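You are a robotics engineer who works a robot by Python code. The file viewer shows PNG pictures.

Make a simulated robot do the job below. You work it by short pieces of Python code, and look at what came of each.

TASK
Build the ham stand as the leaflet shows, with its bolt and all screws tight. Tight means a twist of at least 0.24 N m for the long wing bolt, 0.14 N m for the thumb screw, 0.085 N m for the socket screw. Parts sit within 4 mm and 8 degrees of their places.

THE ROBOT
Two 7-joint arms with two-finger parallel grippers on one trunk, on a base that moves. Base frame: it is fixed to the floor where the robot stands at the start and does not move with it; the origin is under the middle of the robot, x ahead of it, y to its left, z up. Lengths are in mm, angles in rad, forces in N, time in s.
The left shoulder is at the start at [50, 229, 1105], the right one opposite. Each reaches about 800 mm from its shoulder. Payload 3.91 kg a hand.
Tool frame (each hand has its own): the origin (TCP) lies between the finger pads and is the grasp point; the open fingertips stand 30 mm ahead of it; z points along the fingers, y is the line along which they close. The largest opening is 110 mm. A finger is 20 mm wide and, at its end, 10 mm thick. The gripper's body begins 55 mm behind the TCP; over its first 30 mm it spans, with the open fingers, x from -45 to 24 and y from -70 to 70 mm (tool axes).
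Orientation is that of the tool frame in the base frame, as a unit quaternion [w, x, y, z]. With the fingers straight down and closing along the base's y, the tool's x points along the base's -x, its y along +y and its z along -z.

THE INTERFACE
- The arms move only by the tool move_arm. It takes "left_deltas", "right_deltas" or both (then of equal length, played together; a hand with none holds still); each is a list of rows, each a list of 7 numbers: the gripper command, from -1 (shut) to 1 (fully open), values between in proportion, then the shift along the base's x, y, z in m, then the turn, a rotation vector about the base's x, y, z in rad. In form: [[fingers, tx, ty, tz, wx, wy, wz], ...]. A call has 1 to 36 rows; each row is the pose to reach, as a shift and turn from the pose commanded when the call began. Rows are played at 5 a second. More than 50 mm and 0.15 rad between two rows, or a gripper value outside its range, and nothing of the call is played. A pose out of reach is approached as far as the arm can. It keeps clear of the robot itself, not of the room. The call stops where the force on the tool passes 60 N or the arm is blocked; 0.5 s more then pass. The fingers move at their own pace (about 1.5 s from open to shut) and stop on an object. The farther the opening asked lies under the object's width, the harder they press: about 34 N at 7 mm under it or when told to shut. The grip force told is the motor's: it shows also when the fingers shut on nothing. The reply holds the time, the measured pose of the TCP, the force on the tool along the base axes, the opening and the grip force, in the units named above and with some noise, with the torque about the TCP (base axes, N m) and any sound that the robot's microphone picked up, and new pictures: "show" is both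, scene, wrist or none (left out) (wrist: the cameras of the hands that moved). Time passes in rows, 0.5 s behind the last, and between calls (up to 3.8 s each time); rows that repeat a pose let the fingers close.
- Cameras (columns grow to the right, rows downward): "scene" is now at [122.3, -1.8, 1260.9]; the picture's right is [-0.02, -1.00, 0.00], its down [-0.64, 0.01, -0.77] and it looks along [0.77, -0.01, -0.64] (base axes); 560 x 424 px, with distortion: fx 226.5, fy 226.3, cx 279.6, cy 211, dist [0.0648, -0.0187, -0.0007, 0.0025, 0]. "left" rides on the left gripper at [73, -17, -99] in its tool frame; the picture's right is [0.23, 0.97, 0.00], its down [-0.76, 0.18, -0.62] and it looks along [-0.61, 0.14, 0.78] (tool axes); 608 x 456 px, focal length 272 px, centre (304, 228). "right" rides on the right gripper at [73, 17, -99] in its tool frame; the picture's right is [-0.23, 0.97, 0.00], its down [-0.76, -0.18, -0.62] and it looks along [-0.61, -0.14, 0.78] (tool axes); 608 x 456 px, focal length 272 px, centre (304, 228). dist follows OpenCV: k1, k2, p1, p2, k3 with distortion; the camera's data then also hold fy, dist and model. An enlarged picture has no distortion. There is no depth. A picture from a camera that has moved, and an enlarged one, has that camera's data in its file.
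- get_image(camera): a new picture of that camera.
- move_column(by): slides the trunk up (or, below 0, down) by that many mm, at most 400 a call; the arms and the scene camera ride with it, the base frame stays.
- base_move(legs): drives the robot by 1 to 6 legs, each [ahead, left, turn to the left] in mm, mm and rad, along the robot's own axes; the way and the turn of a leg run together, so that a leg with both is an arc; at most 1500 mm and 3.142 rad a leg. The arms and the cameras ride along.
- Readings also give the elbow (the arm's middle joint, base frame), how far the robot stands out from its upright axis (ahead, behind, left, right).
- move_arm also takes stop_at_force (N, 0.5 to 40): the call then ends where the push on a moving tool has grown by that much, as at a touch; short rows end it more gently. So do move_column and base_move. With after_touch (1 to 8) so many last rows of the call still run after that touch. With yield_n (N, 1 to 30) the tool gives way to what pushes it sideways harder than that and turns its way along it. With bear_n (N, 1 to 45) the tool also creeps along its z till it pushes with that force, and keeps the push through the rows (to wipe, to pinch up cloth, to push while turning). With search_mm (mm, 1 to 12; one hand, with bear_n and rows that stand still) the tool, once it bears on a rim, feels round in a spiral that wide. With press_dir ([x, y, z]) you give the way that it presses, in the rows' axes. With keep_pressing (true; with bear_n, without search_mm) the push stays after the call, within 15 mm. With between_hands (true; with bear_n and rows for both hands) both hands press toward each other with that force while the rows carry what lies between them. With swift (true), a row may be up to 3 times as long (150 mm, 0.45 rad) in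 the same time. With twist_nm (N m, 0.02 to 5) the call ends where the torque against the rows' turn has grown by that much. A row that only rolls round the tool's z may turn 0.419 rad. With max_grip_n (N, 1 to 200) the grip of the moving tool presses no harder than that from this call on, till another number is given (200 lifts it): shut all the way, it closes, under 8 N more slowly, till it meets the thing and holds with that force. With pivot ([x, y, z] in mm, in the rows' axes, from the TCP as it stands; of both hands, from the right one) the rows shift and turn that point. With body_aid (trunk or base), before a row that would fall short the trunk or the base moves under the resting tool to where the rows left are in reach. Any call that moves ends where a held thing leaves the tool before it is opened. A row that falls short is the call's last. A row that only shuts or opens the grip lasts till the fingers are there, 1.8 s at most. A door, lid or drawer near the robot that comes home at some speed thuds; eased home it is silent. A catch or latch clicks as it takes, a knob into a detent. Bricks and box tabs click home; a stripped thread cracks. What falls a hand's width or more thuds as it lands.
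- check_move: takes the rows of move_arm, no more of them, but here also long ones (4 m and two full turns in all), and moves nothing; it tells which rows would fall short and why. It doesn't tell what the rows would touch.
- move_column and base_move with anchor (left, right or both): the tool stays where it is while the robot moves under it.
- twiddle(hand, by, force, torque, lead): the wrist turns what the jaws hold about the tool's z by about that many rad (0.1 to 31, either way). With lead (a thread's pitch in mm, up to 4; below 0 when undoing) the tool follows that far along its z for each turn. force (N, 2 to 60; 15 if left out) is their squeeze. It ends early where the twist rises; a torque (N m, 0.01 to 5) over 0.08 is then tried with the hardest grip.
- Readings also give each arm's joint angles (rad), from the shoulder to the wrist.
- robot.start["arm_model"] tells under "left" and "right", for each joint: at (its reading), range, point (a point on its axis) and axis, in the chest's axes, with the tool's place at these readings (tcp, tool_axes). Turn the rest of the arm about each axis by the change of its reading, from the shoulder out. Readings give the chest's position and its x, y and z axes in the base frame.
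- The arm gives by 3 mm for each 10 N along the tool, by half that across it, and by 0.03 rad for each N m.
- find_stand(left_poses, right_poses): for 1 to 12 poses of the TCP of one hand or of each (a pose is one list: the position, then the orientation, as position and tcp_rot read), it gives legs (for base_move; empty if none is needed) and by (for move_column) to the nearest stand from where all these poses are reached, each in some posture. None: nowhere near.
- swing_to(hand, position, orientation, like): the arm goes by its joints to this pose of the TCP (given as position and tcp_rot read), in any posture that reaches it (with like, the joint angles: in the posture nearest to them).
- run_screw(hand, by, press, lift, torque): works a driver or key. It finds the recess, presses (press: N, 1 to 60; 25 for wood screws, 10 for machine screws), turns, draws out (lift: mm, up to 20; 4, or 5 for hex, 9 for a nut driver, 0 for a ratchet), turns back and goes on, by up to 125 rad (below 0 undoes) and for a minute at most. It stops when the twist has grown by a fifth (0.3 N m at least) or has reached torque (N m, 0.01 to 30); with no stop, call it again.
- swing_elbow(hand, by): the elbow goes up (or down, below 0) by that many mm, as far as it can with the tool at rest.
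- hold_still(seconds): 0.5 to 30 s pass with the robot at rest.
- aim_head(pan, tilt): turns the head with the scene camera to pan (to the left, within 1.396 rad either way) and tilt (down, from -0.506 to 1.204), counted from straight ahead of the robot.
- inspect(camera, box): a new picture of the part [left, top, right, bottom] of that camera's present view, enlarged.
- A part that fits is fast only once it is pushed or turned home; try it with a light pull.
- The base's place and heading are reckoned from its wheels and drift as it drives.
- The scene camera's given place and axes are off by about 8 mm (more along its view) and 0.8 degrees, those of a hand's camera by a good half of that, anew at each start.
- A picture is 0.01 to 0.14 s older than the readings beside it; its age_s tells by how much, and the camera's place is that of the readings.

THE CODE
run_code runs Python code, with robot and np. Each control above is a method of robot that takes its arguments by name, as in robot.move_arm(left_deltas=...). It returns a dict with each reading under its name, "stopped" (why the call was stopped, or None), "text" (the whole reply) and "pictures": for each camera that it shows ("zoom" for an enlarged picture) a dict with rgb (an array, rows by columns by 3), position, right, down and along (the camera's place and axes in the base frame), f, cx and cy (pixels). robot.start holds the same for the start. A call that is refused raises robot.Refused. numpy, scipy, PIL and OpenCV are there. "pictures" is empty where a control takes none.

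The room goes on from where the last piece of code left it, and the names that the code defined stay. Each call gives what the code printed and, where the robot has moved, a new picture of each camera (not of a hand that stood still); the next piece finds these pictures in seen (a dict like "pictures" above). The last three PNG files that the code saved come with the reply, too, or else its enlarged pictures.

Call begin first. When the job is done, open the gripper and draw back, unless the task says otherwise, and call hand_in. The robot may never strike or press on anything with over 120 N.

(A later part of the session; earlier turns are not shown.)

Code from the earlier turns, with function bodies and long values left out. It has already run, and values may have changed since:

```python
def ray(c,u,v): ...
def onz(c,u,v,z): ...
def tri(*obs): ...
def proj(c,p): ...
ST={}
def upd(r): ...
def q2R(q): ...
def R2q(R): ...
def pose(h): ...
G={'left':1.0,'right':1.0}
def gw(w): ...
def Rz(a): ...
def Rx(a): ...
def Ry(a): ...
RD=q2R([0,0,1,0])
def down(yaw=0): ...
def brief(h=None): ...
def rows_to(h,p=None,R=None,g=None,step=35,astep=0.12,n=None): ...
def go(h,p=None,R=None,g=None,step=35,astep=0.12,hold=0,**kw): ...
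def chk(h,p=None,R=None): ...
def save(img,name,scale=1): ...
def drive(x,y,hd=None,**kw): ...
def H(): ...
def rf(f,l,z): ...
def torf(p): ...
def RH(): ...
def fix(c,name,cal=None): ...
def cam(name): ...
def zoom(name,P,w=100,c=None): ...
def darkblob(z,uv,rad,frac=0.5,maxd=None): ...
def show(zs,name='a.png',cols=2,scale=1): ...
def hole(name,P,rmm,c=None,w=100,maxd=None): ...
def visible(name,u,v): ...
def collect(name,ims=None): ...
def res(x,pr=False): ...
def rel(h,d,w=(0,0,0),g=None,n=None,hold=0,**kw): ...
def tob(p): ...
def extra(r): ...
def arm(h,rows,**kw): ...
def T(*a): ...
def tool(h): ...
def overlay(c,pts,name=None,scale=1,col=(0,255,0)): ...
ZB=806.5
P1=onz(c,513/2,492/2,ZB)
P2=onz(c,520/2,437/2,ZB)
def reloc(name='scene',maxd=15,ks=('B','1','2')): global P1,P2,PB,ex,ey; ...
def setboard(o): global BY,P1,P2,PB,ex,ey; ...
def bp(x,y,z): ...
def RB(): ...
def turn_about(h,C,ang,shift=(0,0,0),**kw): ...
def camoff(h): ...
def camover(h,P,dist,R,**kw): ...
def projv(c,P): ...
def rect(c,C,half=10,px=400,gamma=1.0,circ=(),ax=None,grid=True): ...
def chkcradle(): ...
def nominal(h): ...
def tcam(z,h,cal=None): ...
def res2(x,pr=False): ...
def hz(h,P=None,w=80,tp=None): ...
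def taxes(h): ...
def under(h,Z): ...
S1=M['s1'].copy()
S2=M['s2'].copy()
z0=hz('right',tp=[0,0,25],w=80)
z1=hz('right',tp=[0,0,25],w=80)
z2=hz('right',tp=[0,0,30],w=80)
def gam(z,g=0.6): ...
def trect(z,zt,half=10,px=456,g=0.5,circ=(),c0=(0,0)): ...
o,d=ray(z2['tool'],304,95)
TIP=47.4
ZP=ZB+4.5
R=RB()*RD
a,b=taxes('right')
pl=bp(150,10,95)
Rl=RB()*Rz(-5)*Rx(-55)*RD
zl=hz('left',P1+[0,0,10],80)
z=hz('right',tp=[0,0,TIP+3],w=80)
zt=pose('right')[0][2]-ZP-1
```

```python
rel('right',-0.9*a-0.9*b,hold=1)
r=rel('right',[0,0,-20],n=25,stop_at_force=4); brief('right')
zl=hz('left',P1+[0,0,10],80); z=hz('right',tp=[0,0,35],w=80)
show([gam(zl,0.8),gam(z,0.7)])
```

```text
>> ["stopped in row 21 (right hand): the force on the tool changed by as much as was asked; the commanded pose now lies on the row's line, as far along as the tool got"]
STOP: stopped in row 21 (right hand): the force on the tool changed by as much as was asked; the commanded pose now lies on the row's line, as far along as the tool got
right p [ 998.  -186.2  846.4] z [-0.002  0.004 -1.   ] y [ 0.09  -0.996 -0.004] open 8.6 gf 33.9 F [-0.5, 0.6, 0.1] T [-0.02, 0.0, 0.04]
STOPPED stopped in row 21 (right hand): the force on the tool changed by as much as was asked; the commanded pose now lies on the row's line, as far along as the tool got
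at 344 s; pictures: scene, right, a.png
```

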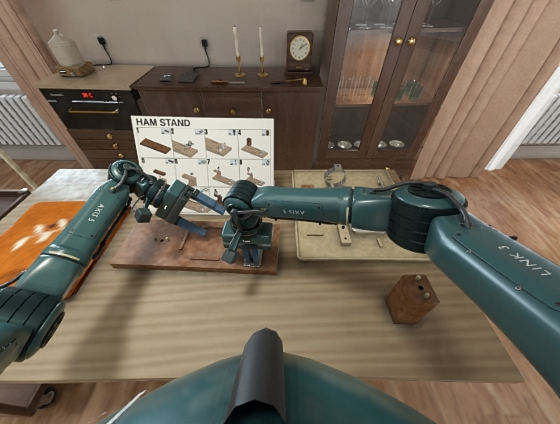

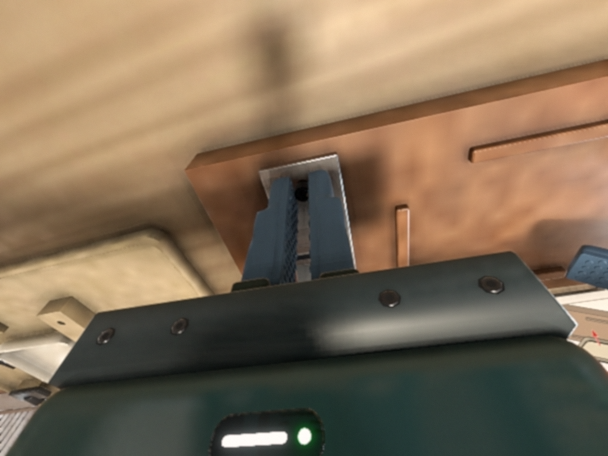

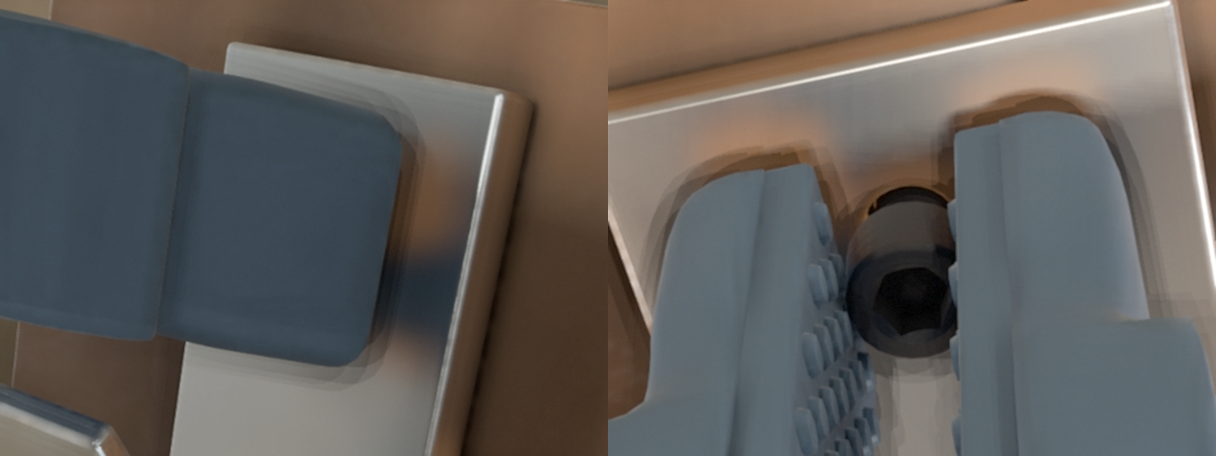

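```python
def roll(h,deg,dz=0,g=None,n=None,hold=0,**kw):
    p,R=pose(h); a=np.radians(deg)
    if n is None: n=int(np.ceil(abs(a)/0.25)) or 1
    return rel(h,[0,0,dz],[0,0,a],g=g,n=n,hold=hold,**kw)
def yawb(h):
    p,R=pose(h); y=R.apply([0,1,0]); return (np.degrees(np.arctan2(y[1],y[0]))-90-BY+180)%360-180
def ft(h): return np.array(ST[h+'_ft_force']),np.array(ST[h+'_wrist_torque'])
def line(h,tag=''):
    F,Tq=ft(h); print(tag,'yaw %.1f'%yawb(h),pose(h)[0],'open',ST[h+'_opening'],'F',F,'T',Tq)
r=upd(robot.hold_still(seconds=2)); line('right','rest'); print(extra(r))
rel('right',[0,0,-0.5],hold=3); line('right','press')
roll('right',13,hold=3,twist_nm=0.1); line('right','ccw'); za=hz('left',P1+[0,8,30],130)
roll('right',-26,-0.07,hold=3,twist_nm=0.1); line('right','cw'); zb=hz('left',P1+[0,8,30],130)
show([gam(za,0.8),gam(zb,0.8)])
```

```text
rest yaw -0.2 [ 998.  -186.2  846.4] open 8.6 F [ 0.4 -0.3 -0.2] T [ 0.03  0.   -0.03]
[]
press yaw -0.2 [ 998.  -186.2  846.4] open 8.6 F [-1.   0.2 -0.3] T [ 0.01  0.01 -0.03]
ccw yaw 12.6 [ 997.9 -186.3  846.5] open 8.7 F [ 0.8 -0.5 -0.5] T [ 0.03  0.   -0.01]
cw yaw -13.2 [ 997.8 -186.2  846.4] open 8.7 F [ 0.5  0.3 -0.8] T [-0.01  0.01  0.  ]
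at 349 s; pictures: scene, right, a.png
```

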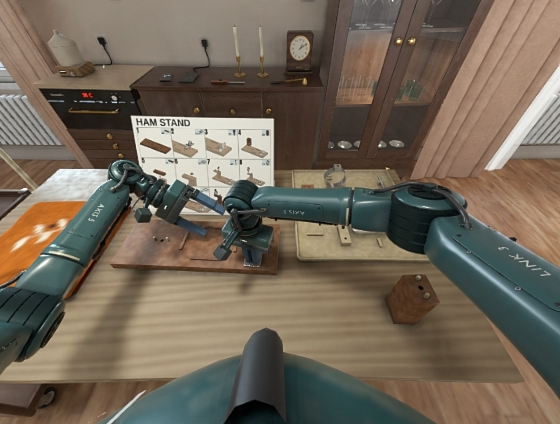

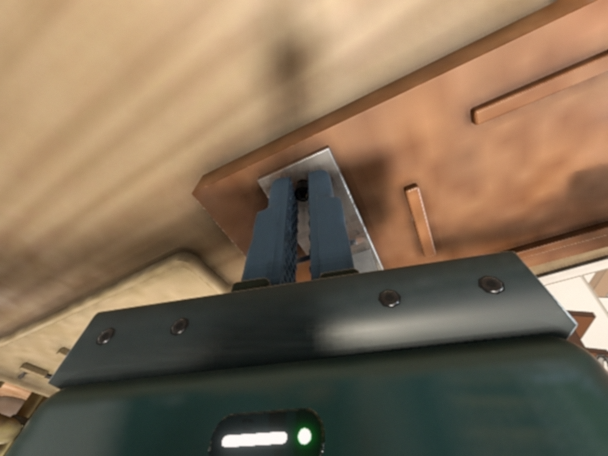

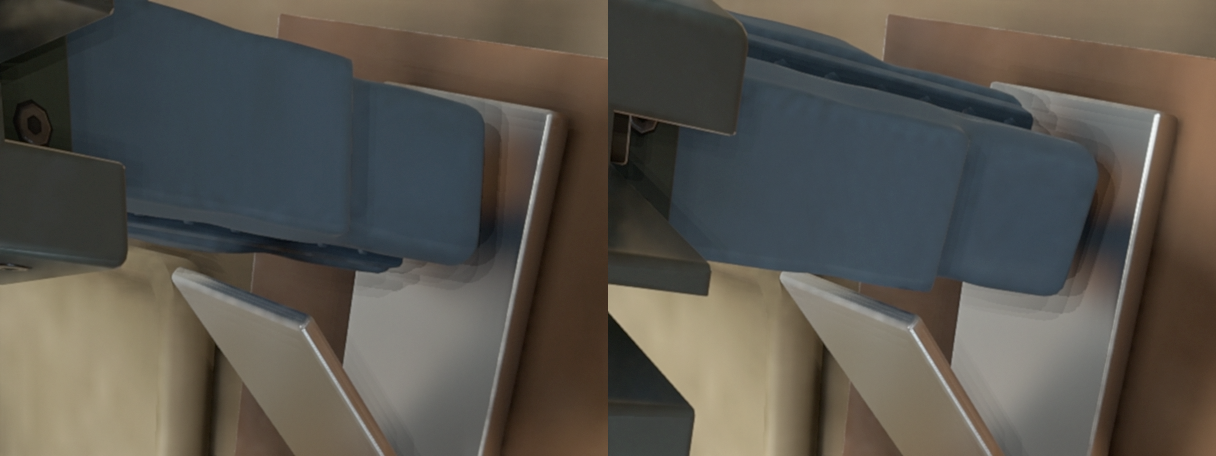

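```python
def qarm(h,rows,**kw):
    r=upd(robot.move_arm(**{h+'_deltas':rows},**kw)); G[h]=rows[-1][0]; return r
def qroll(h,deg,dz=0,g=None,n=2,hold=0,**kw):
    g=G[h] if g is None else g
    rows=[[float(g),0,0,dz*i/n/1000,0,0,float(np.radians(deg)*i/n)] for i in range(1,n+1)]
    return qarm(h,rows+[rows[-1]]*hold,**kw)
def stroke(h,y0,y1,wopen,pitch,push=0.7,tw=0.06,n=4,hold=2):
    """open, go back to yaw y0, shut, turn to y1"""
    qroll(h,0,0,g=gw(wopen),n=1)
    d=y0-yawb(h); qroll(h,d,push,n=int(np.ceil(abs(d)/22)) or 1,hold=1)
    qroll(h,0,0,g=-1,n=1,hold=1); T0=ft(h)[1][2]
    r=qroll(h,y1-y0,-push+pitch*(y1-y0)/360,n=n,hold=hold,twist_nm=tw)
    return r
rel('right',[0,0,-0.7],hold=3); line('right','press')
for i in range(10):
    r=stroke('right',18,-18,14,1.0); line('right',str(i))
    if r['stopped']: print(r['stopped']); break
z=hz('right',tp=[0,0,28],w=80)
show([gam(hz('left',P1+[0,0,10],80),0.8),gam(z,0.6)])
```

```text
press yaw -13.1 [ 997.9 -186.2  846.4] open 8.7 F [-0.4  1.3  1.5] T [-0.02  0.05 -0.01]
0 yaw -18.4 [ 998.  -186.5  847. ] open 8.5 F [0.2 0.4 2. ] T [0.   0.01 0.02]
1 yaw -18.5 [ 996.2 -185.6  847.8] open 8.5 F [ 0.3 -0.1  1.7] T [ 0.01 -0.02 -0.03]
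2 yaw -17.8 [ 997.3 -186.3  846.2] open 8.6 F [0.1 0.7 1.8] T [ 0.01  0.   -0.02]
3 yaw -18.2 [ 997.6 -185.4  846.6] open 8.3 F [-0.9  0.6  2.2] T [0.04 0.02 0.01]
4 yaw -18.0 [ 996.  -185.9  845. ] open 8.8 F [1.1 0.3 2. ] T [ 0.05 -0.03 -0.01]
5 yaw -18.1 [ 998.3 -186.1  846.2] open 8.6 F [-0.4 -0.1  3.4] T [0.01 0.   0.05]
6 yaw -18.6 [ 997.  -187.   846.1] open 8.6 F [0.4 0.8 3.3] T [ 0.05 -0.02  0.03]
7 yaw -18.4 [ 996.7 -185.6  846.2] open 8.9 F [ 0.9 -0.5  0.2] T [ 0.02 -0.06 -0.01]
8 yaw -17.9 [ 996.7 -185.6  845.8] open 8.3 F [ 0.8 -1.6  0.1] T [ 0.   -0.02  0.  ]
9 yaw -18.1 [ 995.9 -185.9  845.6] open 8.7 F [0.2 0.6 0. ] T [ 0.03  0.01 -0.02]
at 386 s; pictures: scene, right, a.png
```

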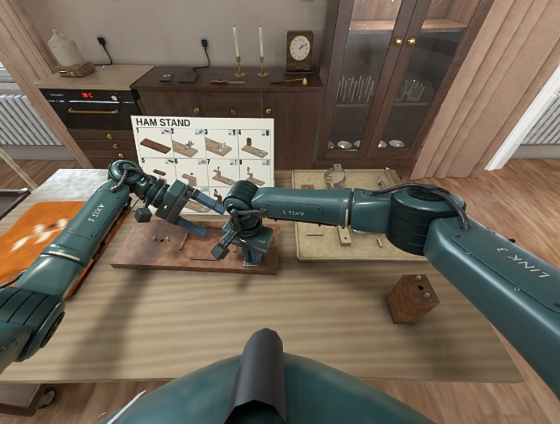

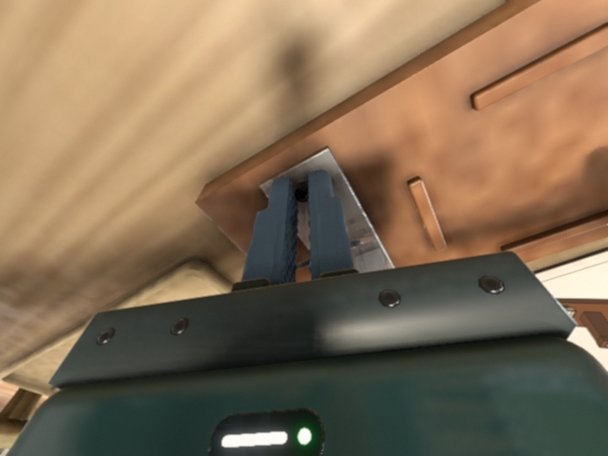

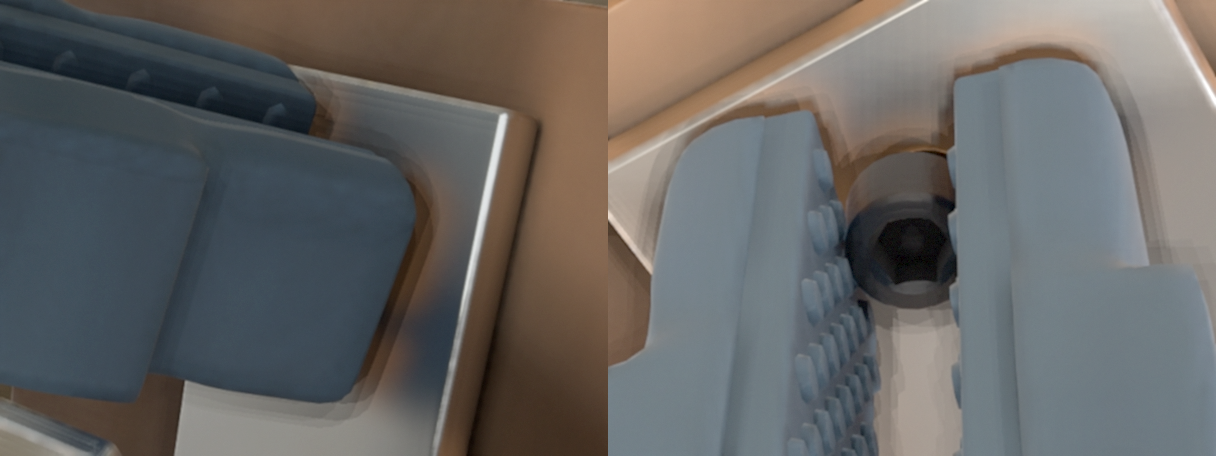

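```python
z_a=z
for i in range(22):
    r=stroke('right',18,-18,14,1.0,push=0.4); line('right',str(i))
    if r['stopped']: print(r['stopped']); break
    if ft('right')[0][2]>5: break
z=hz('right',tp=[0,0,28],w=80)
show([gam(hz('left',P1+[0,0,10],80),0.8),trect(z_a,25.4,10,456,circ=[(0,0,5)]),gam(z,0.6),trect(z,25.4,10,456,circ=[(0,0,5)])])
```

```text
0 yaw -18.1 [ 996.3 -185.9  845.4] open 8.5 F [-0.5  0.8  0.1] T [-0.04  0.01 -0.01]
1 yaw -18.1 [ 996.3 -185.9  845.2] open 8.4 F [-0.2  0.8  0. ] T [-0.03  0.   -0.01]
2 yaw -17.6 [ 996.  -185.8  845.3] open 8.5 F [-0.5  0.   0.9] T [-0.03  0.01 -0.02]
3 yaw -18.2 [ 996.8 -184.9  845.1] open 8.4 F [1.  0.8 0.5] T [-0.02  0.01 -0.05]
4 yaw -18.2 [ 997.4 -184.6  845.2] open 8.7 F [0.4 0.3 2.6] T [-0.01  0.    0.01]
5 yaw -17.8 [ 996.5 -185.8  844.2] open 8.6 F [-0.2 -0.7 -0.5] T [-0.01 -0.03  0.01]
6 yaw -18.1 [ 996.5 -185.8  843.9] open 8.5 F [0.2 0.9 2.6] T [ 0.   -0.01  0.  ]
7 yaw -17.9 [ 997.8 -185.9  844.8] open 8.7 F [-0.6 -0.3 -0.3] T [-0.01  0.   -0.01]
8 yaw -18.1 [ 997.6 -185.2  844.2] open 8.5 F [-0.6 -0.1 -0.6] T [-0.04  0.03 -0.01]
9 yaw -18.0 [ 997.9 -185.2  844. ] open 9.0 F [-0.3 -0.9 -0.3] T [ 0.03  0.01 -0.02]
10 yaw -17.8 [ 996.4 -185.2  843.5] open 8.6 F [ 0.2 -0.2 -0.3] T [0.01 0.04 0.03]
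11 yaw -17.9 [ 996.4 -185.2  843.8] open 8.6 F [-0.4 -0.1  0.4] T [-0.03 -0.01  0.04]
12 yaw -18.0 [ 996.8 -185.3  843.7] open 8.6 F [ 0.6 -0.3  1. ] T [ 0.   -0.01 -0.02]
13 yaw -18.2 [ 996.8 -185.3  843.7] open 8.3 F [ 0.2 -0.5  0.5] T [ 0.06 -0.02 -0.01]
14 yaw -18.0 [ 996.3 -185.2  843.8] open 8.6 F [0.8 0.7 2.1] T [-0.07  0.05 -0.02]
15 yaw -17.9 [ 996.3 -185.3  843.6] open 8.7 F [-0.6  0.3  0.5] T [-0.01  0.    0.01]
16 yaw -18.0 [ 996.2 -185.2  843.4] open 8.3 F [-0.1  1.1  2.5] T [ 0.05  0.01 -0.01]
17 yaw -17.7 [ 996.4 -185.2  843. ] open 8.8 F [0.3 0.5 0. ] T [ 0.   -0.03 -0.03]
18 yaw -18.0 [ 996.3 -185.2  843. ] open 8.5 F [ 0.2 -0.4  0. ] T [ 0.02 -0.01  0.  ]
19 yaw -6.3 [ 996.3 -185.2  843. ] open 8.6 F [ 0.2 -0.7 -0.1] T [-0.04  0.01 -0.03]
stopped in row 4 (right hand): the torque grew by the amount asked; the commanded pose is now the measured one
at 459 s; pictures: scene, right, a.png
```

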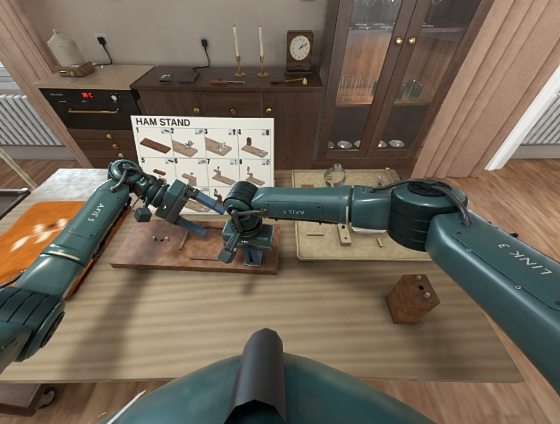

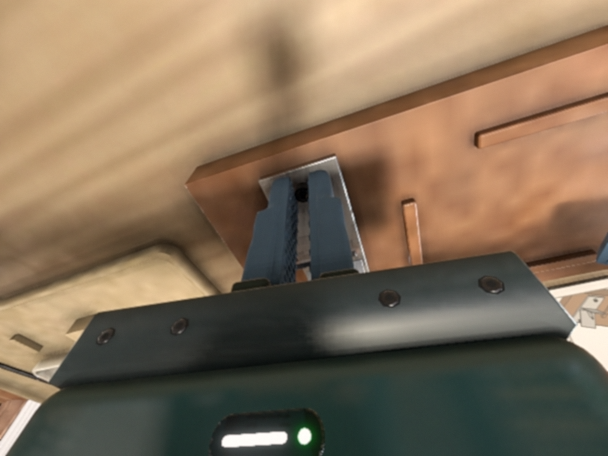

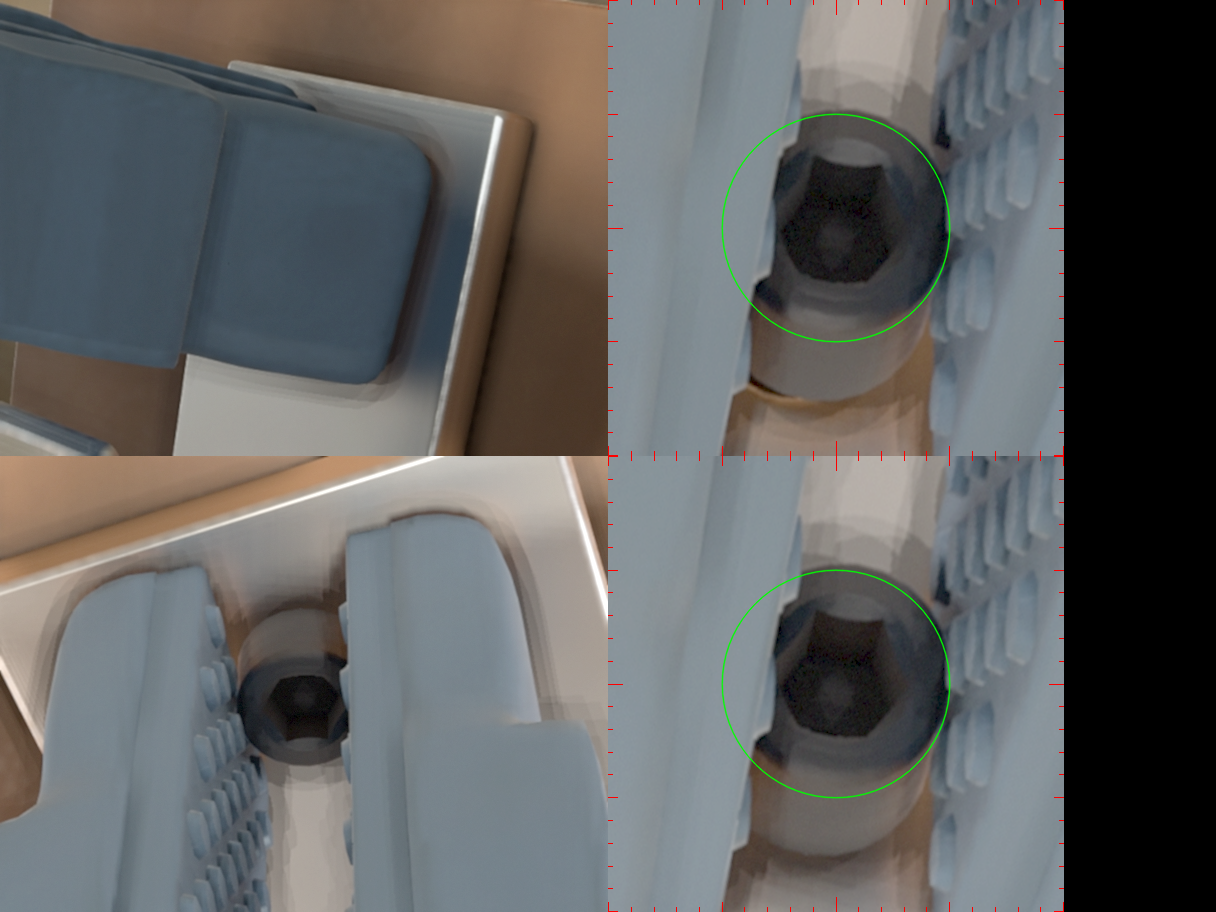

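```python
def meanT(h,n=8):
    v=[]
    for i in range(n):
        upd(robot.hold_still(seconds=0.5)); F,Tq=ft(h); v.append(np.r_[F,Tq])
    v=np.array(v); return v.mean(0),v[:,5].std()/np.sqrt(n)
print(meanT('right',10))
for i in range(4):
    r=qroll('right',-2.5,n=2,hold=1); m,s=meanT('right',6); print('yaw %.1f'%yawb('right'),m,s)
    if m[5]>0.13: break
z=hz('right',tp=[0,0,28],w=80); show([gam(hz('left',P1+[0,0,10],80),0.8),trect(z,25.4,10,456,circ=[(0,0,5)])],scale=0.7)
```

```text
(array([-0.14 ,  0.15 , -0.14 ,  0.014,  0.003,  0.006]), np.float64(0.005329165037789691))
yaw -8.6 [-0.067  0.05  -0.65  -0.007 -0.02   0.008] 0.008633483482177809
yaw -11.2 [-0.433  0.3   -0.367  0.02  -0.005 -0.003] 0.008713548411865625
yaw -13.5 [-0.083  0.367 -0.117 -0.01  -0.007 -0.008] 0.006419011115717414
yaw -16.3 [-0.067  0.417  0.267 -0.003 -0.025  0.007] 0.008050764858994133
at 479 s; pictures: scene, right, a.png
```

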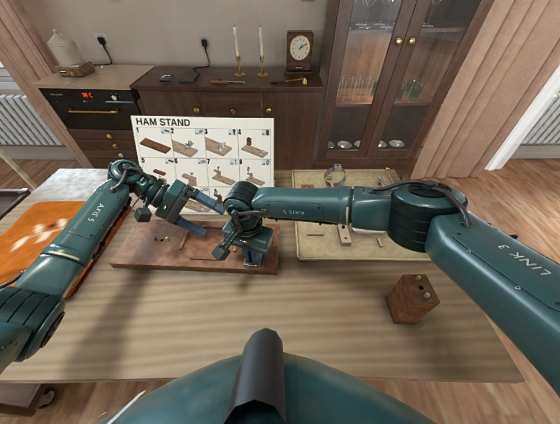

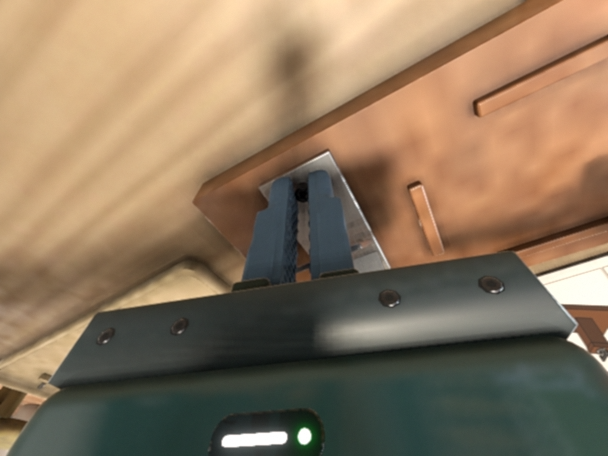

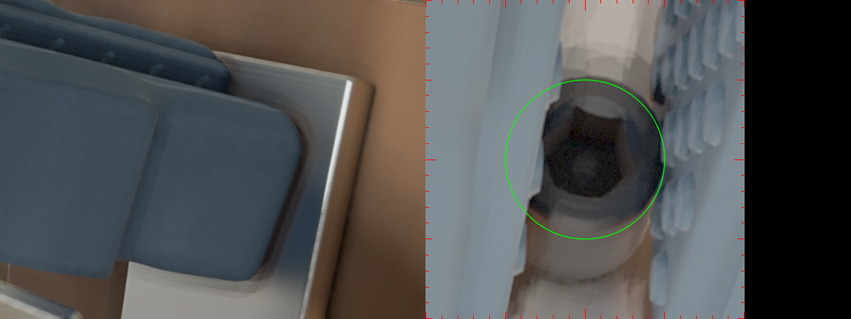

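```python
for i in range(16):
    r=stroke('right',18,-18,14,0.3,push=0.2,tw=0.09,n=6); line('right',str(i))
    if r['stopped']: print(r['stopped']); print(meanT('right',6)); break
    if ft('right')[0][2]>5: break
z=hz('right',tp=[0,0,28],w=80); show([gam(hz('left',P1+[0,0,10],80),0.8),trect(z,25.4,10,456,circ=[(0,0,5)])],scale=0.7)
```

```text
0 yaw -18.2 [ 997.3 -186.5  841.8] open 8.7 F [0.3 1.1 0. ] T [-0.04 -0.03  0.03]
1 yaw -18.0 [ 997.3 -186.5  841.8] open 8.5 F [ 0.2 -0.2  0.4] T [ 0.03 -0.02  0.02]
2 yaw -17.9 [ 997.2 -186.6  841.9] open 9.0 F [-0.4  1.1 -0.6] T [0.01 0.03 0.  ]
3 yaw -17.9 [ 997.6 -186.6  841.9] open 8.7 F [-0.4  0.6 -0.3] T [ 0.03 -0.04 -0.02]
4 yaw -18.1 [ 997.4 -186.6  841.9] open 8.6 F [0.3 1.1 0.1] T [-0.01  0.    0.  ]
5 yaw -17.8 [ 997.4 -186.5  841.9] open 8.7 F [0.2 0.1 0.6] T [-0.02  0.03  0.01]
6 yaw -18.0 [ 997.3 -186.5  841.8] open 8.7 F [-0.1  0.2  0.2] T [-0.03 -0.01  0.01]
7 yaw -18.6 [ 997.3 -186.5  841.9] open 9.0 F [-0.1  0.5  0.1] T [-0.05  0.03  0.02]
8 yaw -17.6 [ 997.4 -186.6  841.9] open 8.3 F [-0.9  0.1  0.5] T [-0.08 -0.01 -0.03]
9 yaw -18.1 [ 997.3 -186.6  841.9] open 8.6 F [ 0.7 -0.3  0.4] T [ 0.03 -0.04  0.02]
10 yaw 3.3 [ 997.4 -186.2  844.1] open 8.2 F [ 0.  -0.6 -0.1] T [-0.01 -0.01  0.02]
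stopped in row 3 (right hand): the torque grew by the amount asked; the commanded pose is now the measured one
(array([ 0.367,  0.233,  0.   , -0.033, -0.012,  0.   ]), np.float64(0.0097182531580755))
at 527 s; pictures: scene, right, a.png
```

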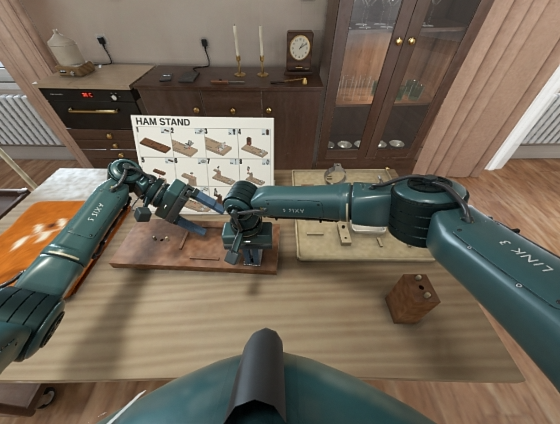

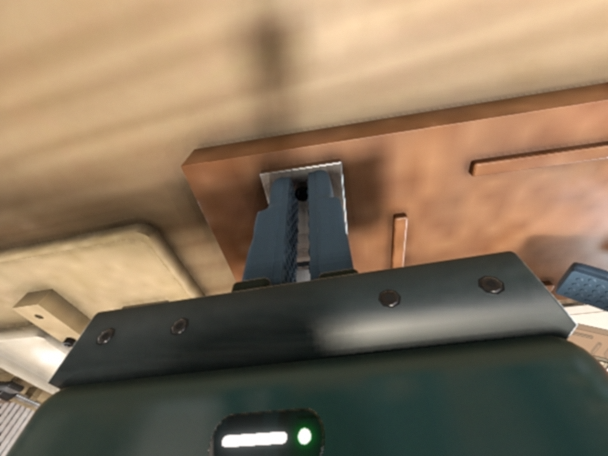

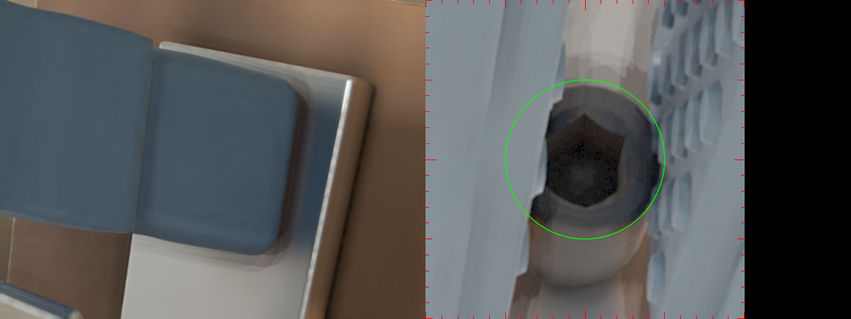

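```python
zs_=[z]
for i in range(6):
    r=qroll('right',-2,n=2,hold=1); m,s=meanT('right',6); print('yaw %.1f'%yawb('right'),m,s)
    if m[5]>0.13: break
z=hz('right',tp=[0,0,28],w=80); show([gam(hz('left',P1+[0,0,10],80),0.8),trect(z,25.4,10,456,circ=[(0,0,5)])],scale=0.7)
```

```text
yaw 1.4 [-0.367  0.333  0.55  -0.008  0.003  0.013] 0.013263707095903693
yaw -0.5 [0.333 0.117 0.067 0.007 0.012 0.023] 0.011706281947614156
yaw -2.4 [-0.05   0.483  0.35   0.01  -0.008  0.   ] 0.012472191289246473
yaw -4.4 [-0.533  0.317  0.15   0.01  -0.003  0.025] 0.016791201399674906
yaw -6.4 [ 0.3    0.283  0.417 -0.     0.002  0.01 ] 0.006236095644623236
yaw -8.6 [-0.067 -0.167 -0.233 -0.002  0.005  0.015] 0.003118047822311618
at 550 s; pictures: scene, right, a.png
```

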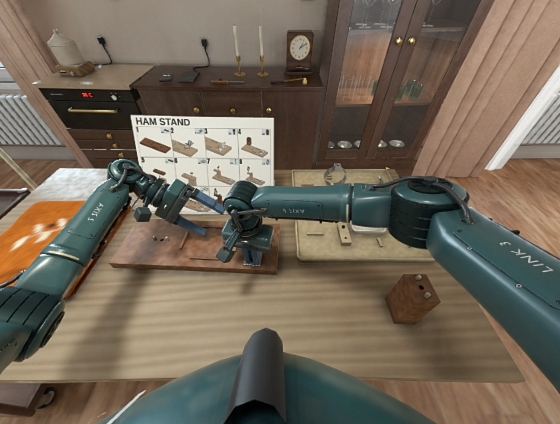

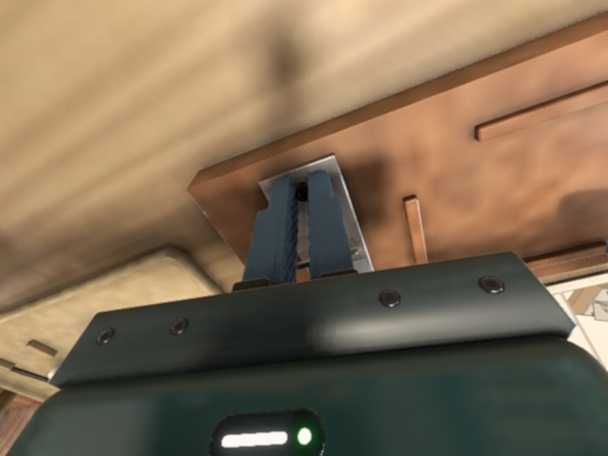

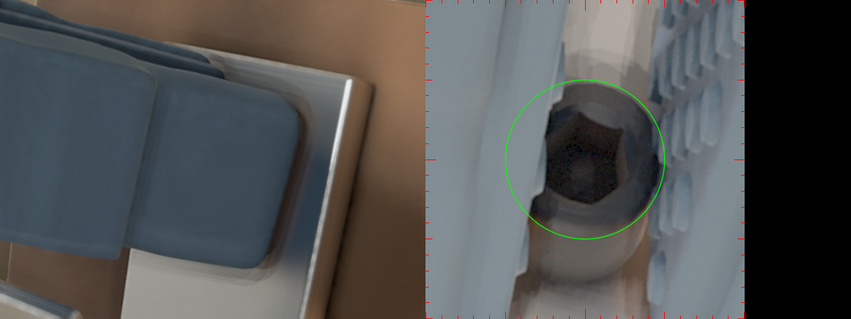

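```python
qroll('right',0,0,g=gw(14),n=1); qroll('right',18-yawb('right'),0,n=2,hold=1); qroll('right',0,0,g=-1,n=1,hold=2)
za=hz('right',tp=[0,0,28],w=60); line('right')
r=qroll('right',-36,0,n=6,hold=0,twist_nm=0.15); line('right'); print(r['stopped'])
zb=hz('right',tp=[0,0,28],w=60)
show([trect(za,25.4,8,456),trect(zb,25.4,8,456)])
```

```text
yaw 18.3 [ 997.4 -186.2  844.2] open 8.9 F [-0.7  0.1  0.4] T [-0.03 -0.03  0.  ]
 yaw -17.6 [ 997.3 -186.2  844.2] open 8.8 F [1.9 0.9 0. ] T [ 0.07 -0.08  0.09]
None
at 555 s; pictures: scene, right, a.png
```

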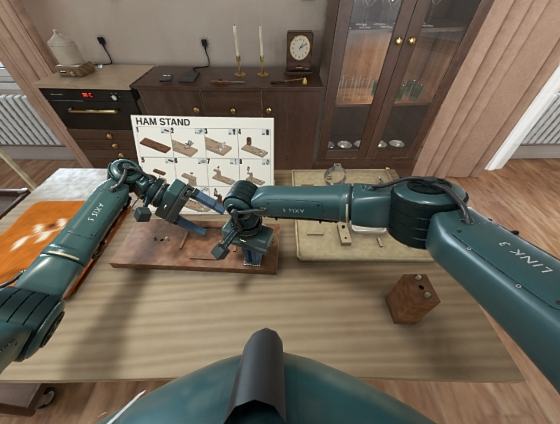

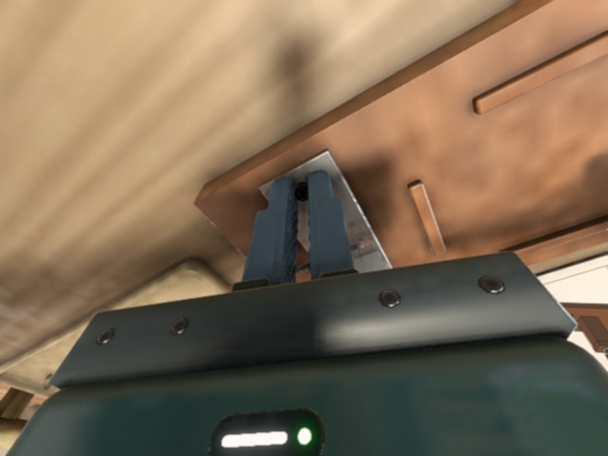

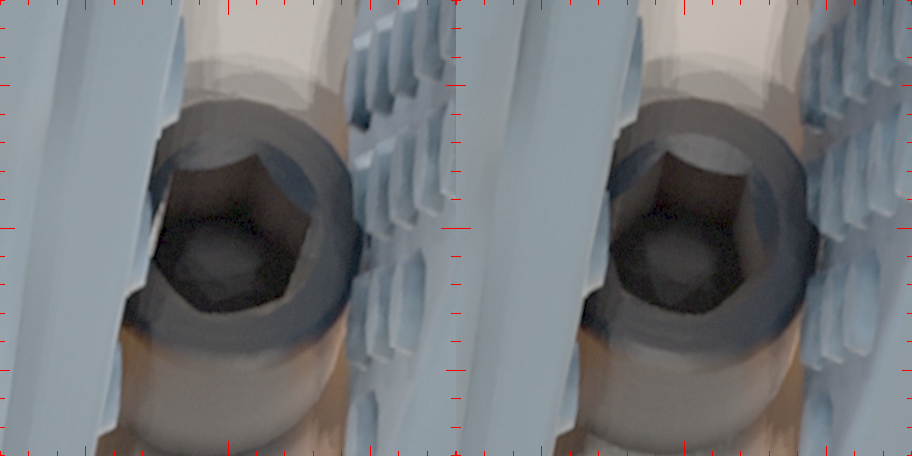

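```python
qroll('right',0,0,g=gw(15),n=1); qroll('right',-yawb('right'),0,n=2,hold=1); rel('right',[0,0,70],n=4)
z=hz('right',P1+[0,0,8],100); save(gam(z),'a.png',0.7)
go('left',bp(40,-40,190),RB()*Rx(-20)*RD)
print(ST['right_joint angles'],ST['chest position'],torf(P2),torf(S2))
chk('right',P2+[0,0,36],RB()*RD); chk('right',P2+[0,0,150],RB()*RD)
r=robot.check_move(right_deltas=[[0,*((P2+[0,0,36]-pose('right')[0])/1000*i/8),0,0,-3.14*i/8] for i in range(1,9)]); print(r['text'])
```

```text
[1.429, 0.04, -1.653, 1.351, -1.689, 1.461, -1.754] [1429.9, -53.2, 1186.2] [565.251  54.669 806.5  ] [ 571.061 -205.151  807.447]
every row is in reach
every row is in reach
every row is in reach
at 560 s; pictures: scene, right, left, a.png
```

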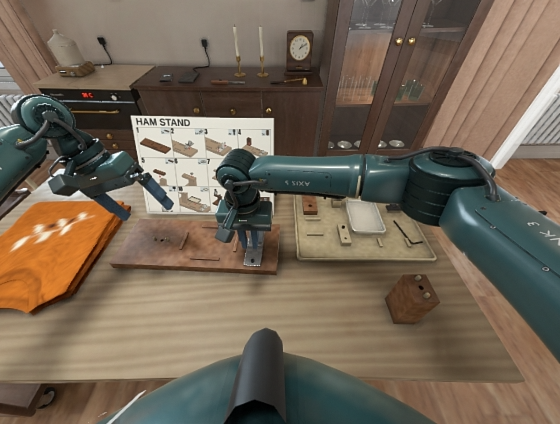

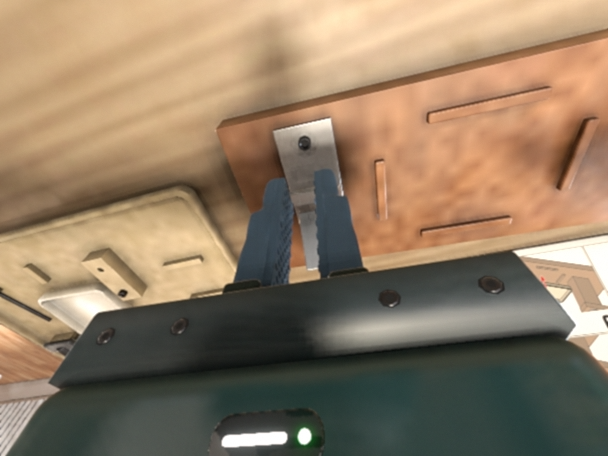

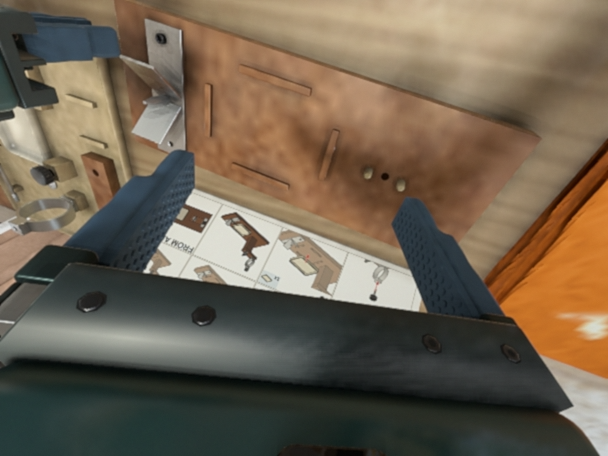

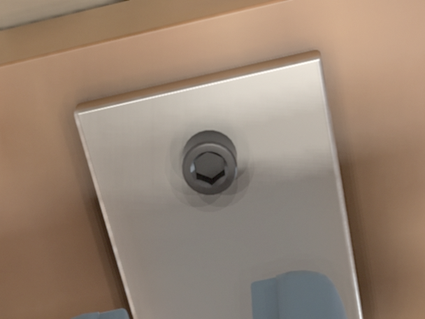

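```python
S2c=S2+(np.array([874.3,64.3,0])-np.r_[S1[:2],0])
go('right',np.r_[S2c[:2],915],RH()*RD,g=gw(20)); go('right',np.r_[S2c[:2],846],RH()*RD,hold=2)
z=hz('right',tp=[0,0,38],w=80); z_h=z; zt=pose('right')[0][2]-808.2
show([trect(z,zt,10,456,circ=[(0,0,5)])],scale=0.8); brief('right')
```

```text
right p [835.8  58.2 845.7] z [-0.     0.004 -1.   ] y [ 0.157 -0.988 -0.004] open 19.6 gf 0.1 F [-0.1, 0.4, -0.5] T [-0.03, -0.02, -0.01]
at 563 s; pictures: scene, right, a.png
```

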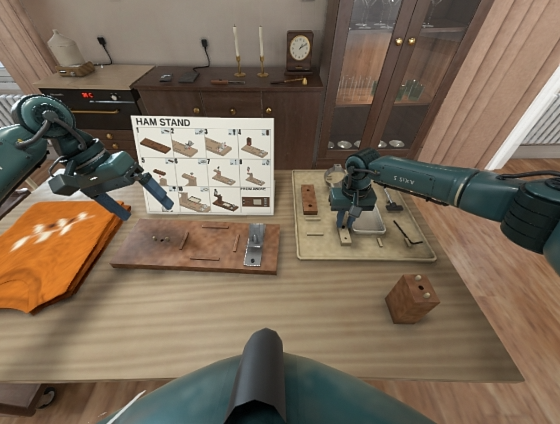

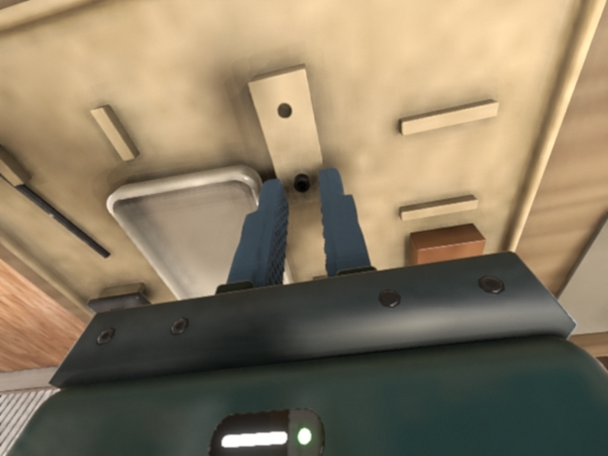

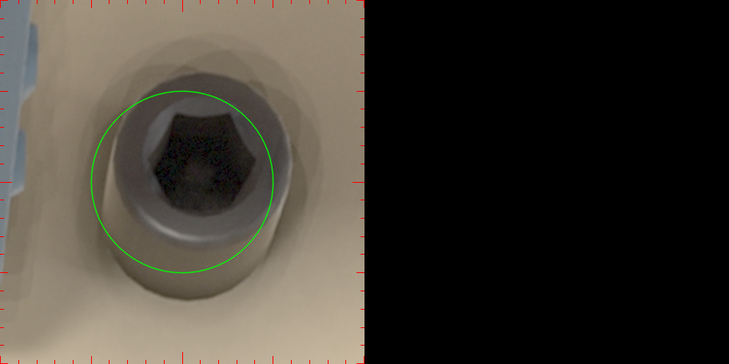

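```python
a,b=taxes('right'); rel('right',0.8*a+0.8*b+[0,0,-7],n=2,g=gw(16),stop_at_force=4)
r=rel('right',[0,0,-10],n=20,stop_at_force=3)
rel('right',[0,0,0.8],hold=2); brief('right')
z=hz('right',tp=[0,0,25],w=80)
show([trect(z,25.4,10,456,circ=[(0,0,5)])],scale=0.8)
```

```text
>> ["stopped in row 13 (right hand): the force on the tool changed by as much as was asked; the commanded pose now lies on the row's line, as far along as the tool got"]
STOP: stopped in row 13 (right hand): the force on the tool changed by as much as was asked; the commanded pose now lies on the row's line, as far along as the tool got
right p [835.2  58.3 834.6] z [-0.     0.004 -1.   ] y [ 0.157 -0.988 -0.004] open 15.5 gf 0.1 F [0.9, 0.5, 1.0] T [0.0, -0.03, 0.01]
at 568 s; pictures: scene, right, a.png
```

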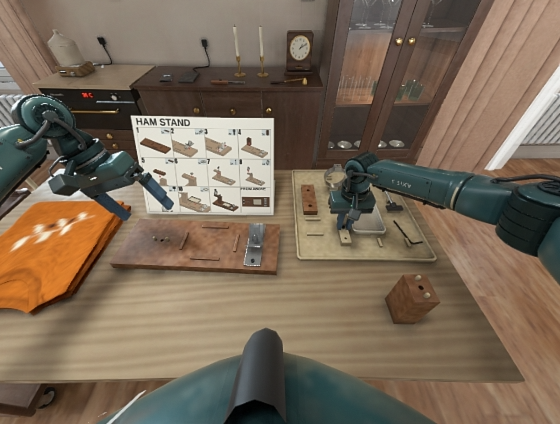

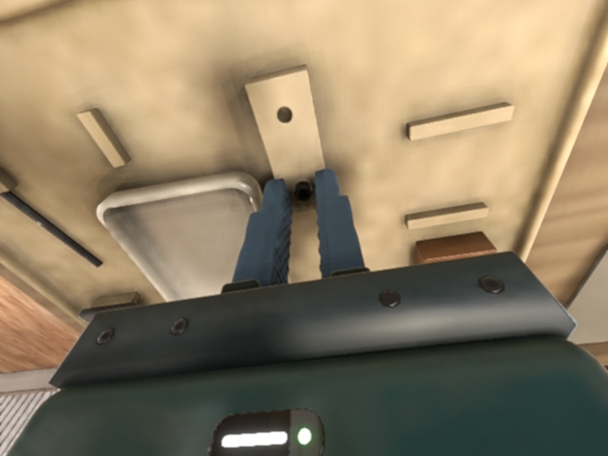

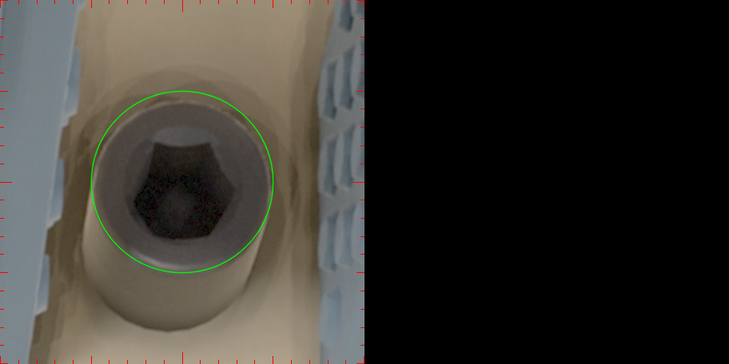

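```python
rel('right',-0.3*b,hold=1)
rel('right',[0,0,0],g=-1,hold=2); rel('right',[0,0,35],n=10,hold=1,stop_at_force=10); rel('right',[0,0,60]); brief('right')
z=hz('right',tp=[0,0,30],w=80)
c=cam('scene'); bl=onz(c,147,214,784); br=onz(c,274,215,784); print(tob(bl),tob(br))
u=(br-bl)/np.linalg.norm(br-bl); o,d=ray(c,131,116); tl=o+d*((bl-o)@u)/(d@u); print(tob(tl))
show([gam(z),trect(z,25.4,10,456,circ=[(0,0,5)])],scale=0.7)
```

```text
right p [835.   57.  929.9] z [-0.     0.002 -1.   ] y [ 0.157 -0.988 -0.002] open 9.0 gf 33.8 F [0.9, -0.3, 0.5] T [-0.01, 0.0, 0.04]
[-108.148  119.028  -22.5  ] [312.964 138.932 -22.5  ]
[-115.392  272.291  235.412]
at 572 s; pictures: scene, right, a.png
```

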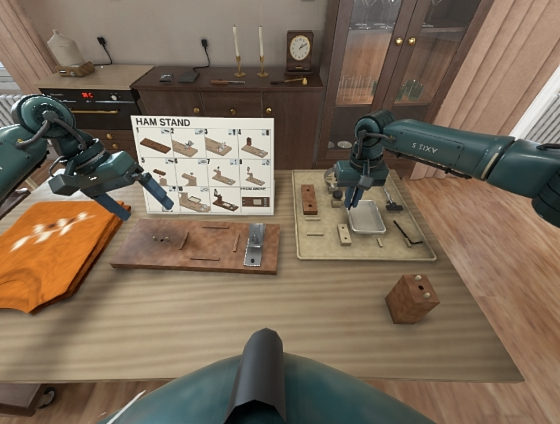

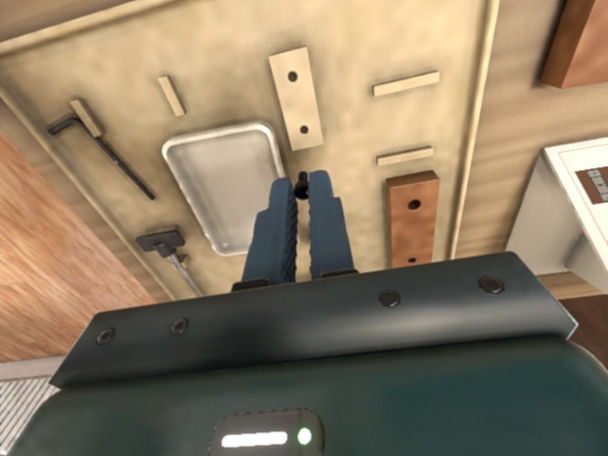

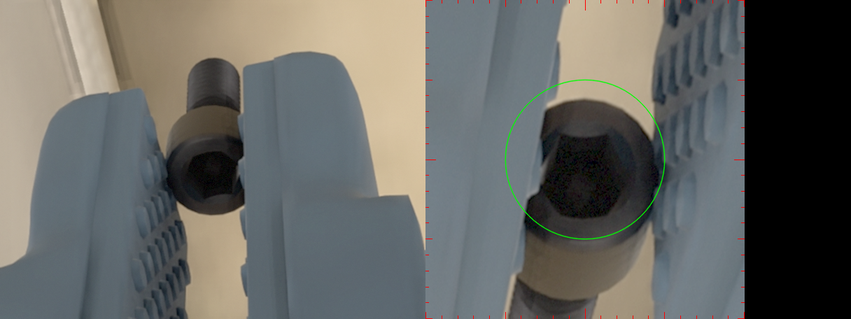

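```python
go('left',bp(0,-60,200),RB()*Rx(-20)*RD)
go('right',bp(270,0,125),RB()*RD); roll('right',-180,n=14,hold=1)
R=RB()*Rz(180)*RD
go('right',np.r_[P2[:2],900],R,step=25); go('right',np.r_[P2[:2],864],R,hold=2,step=20,stop_at_force=5); brief('right'); print(ST['right_joint angles'])
go('left',bp(120,70,120),RB()*Rz(5)*Rx(-48)*RD,hold=2)
zl=hz('left',P2+[0,0,10],80); z=hz('right',tp=[0,0,TIP+3],w=80); zt=pose('right')[0][2]-ZP-1
show([gam(zl,0.8),trect(z,zt,10,456,0.7,[(0,-0.9,4.3)])]); print(tob(zl['position']))
```

```text
right p [ 882.6 -199.7  864.9] z [ 0.  0. -1.] y [-0.092  0.996  0.   ] open 9.0 gf 33.6 F [0.1, 0.4, -0.1] T [0.02, 0.02, -0.01]
[1.321, -0.255, -1.571, 0.489, -1.742, 1.389, 0.827]
[ 66.838 -10.014 195.136]
at 583 s; pictures: scene, right, left, a.png
```

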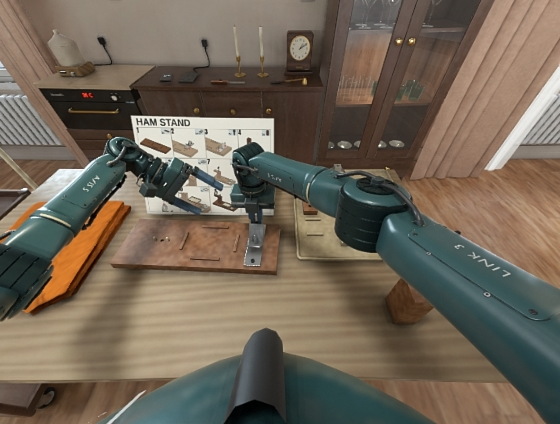

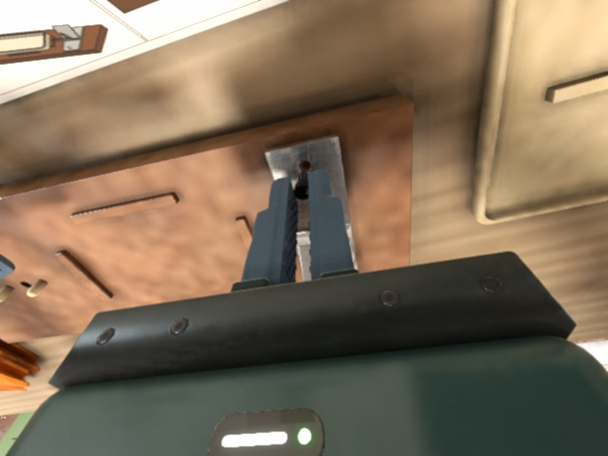

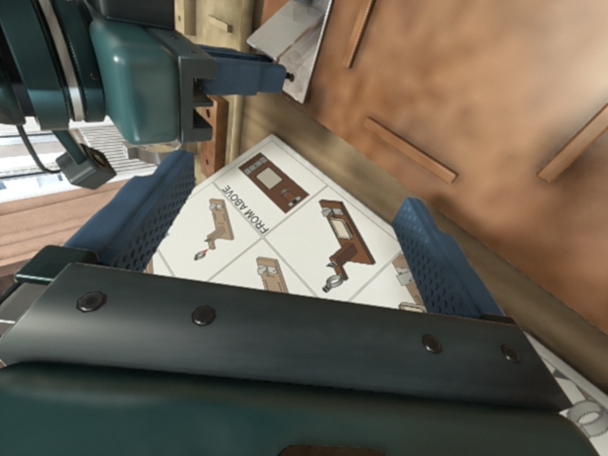

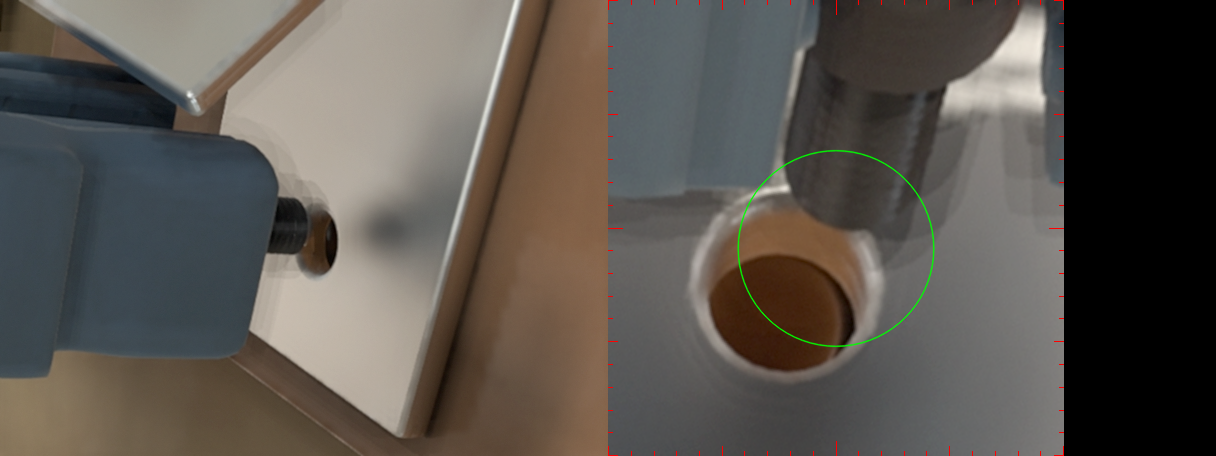

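```python
a,b=taxes('right'); rel('right',-2.1*a-1.5*b+[0,0,-3],n=2,hold=2); brief('right')
zl=hz('left',P2+[0,0,10],80); z=hz('right',tp=[0,0,TIP+3],w=80); zt=pose('right')[0][2]-ZP-1
show([gam(zl,0.8),trect(z,zt,10,456,0.7,[(0,-0.9,4.3)])],scale=0.8)
```

```text
right p [ 882.3 -197.1  860.8] z [ 0.  0. -1.] y [-0.092  0.996  0.   ] open 9.0 gf 33.6 F [-0.1, 0.9, 0.6] T [0.03, 0.01, 0.0]
at 584 s; pictures: scene, right, a.png
```

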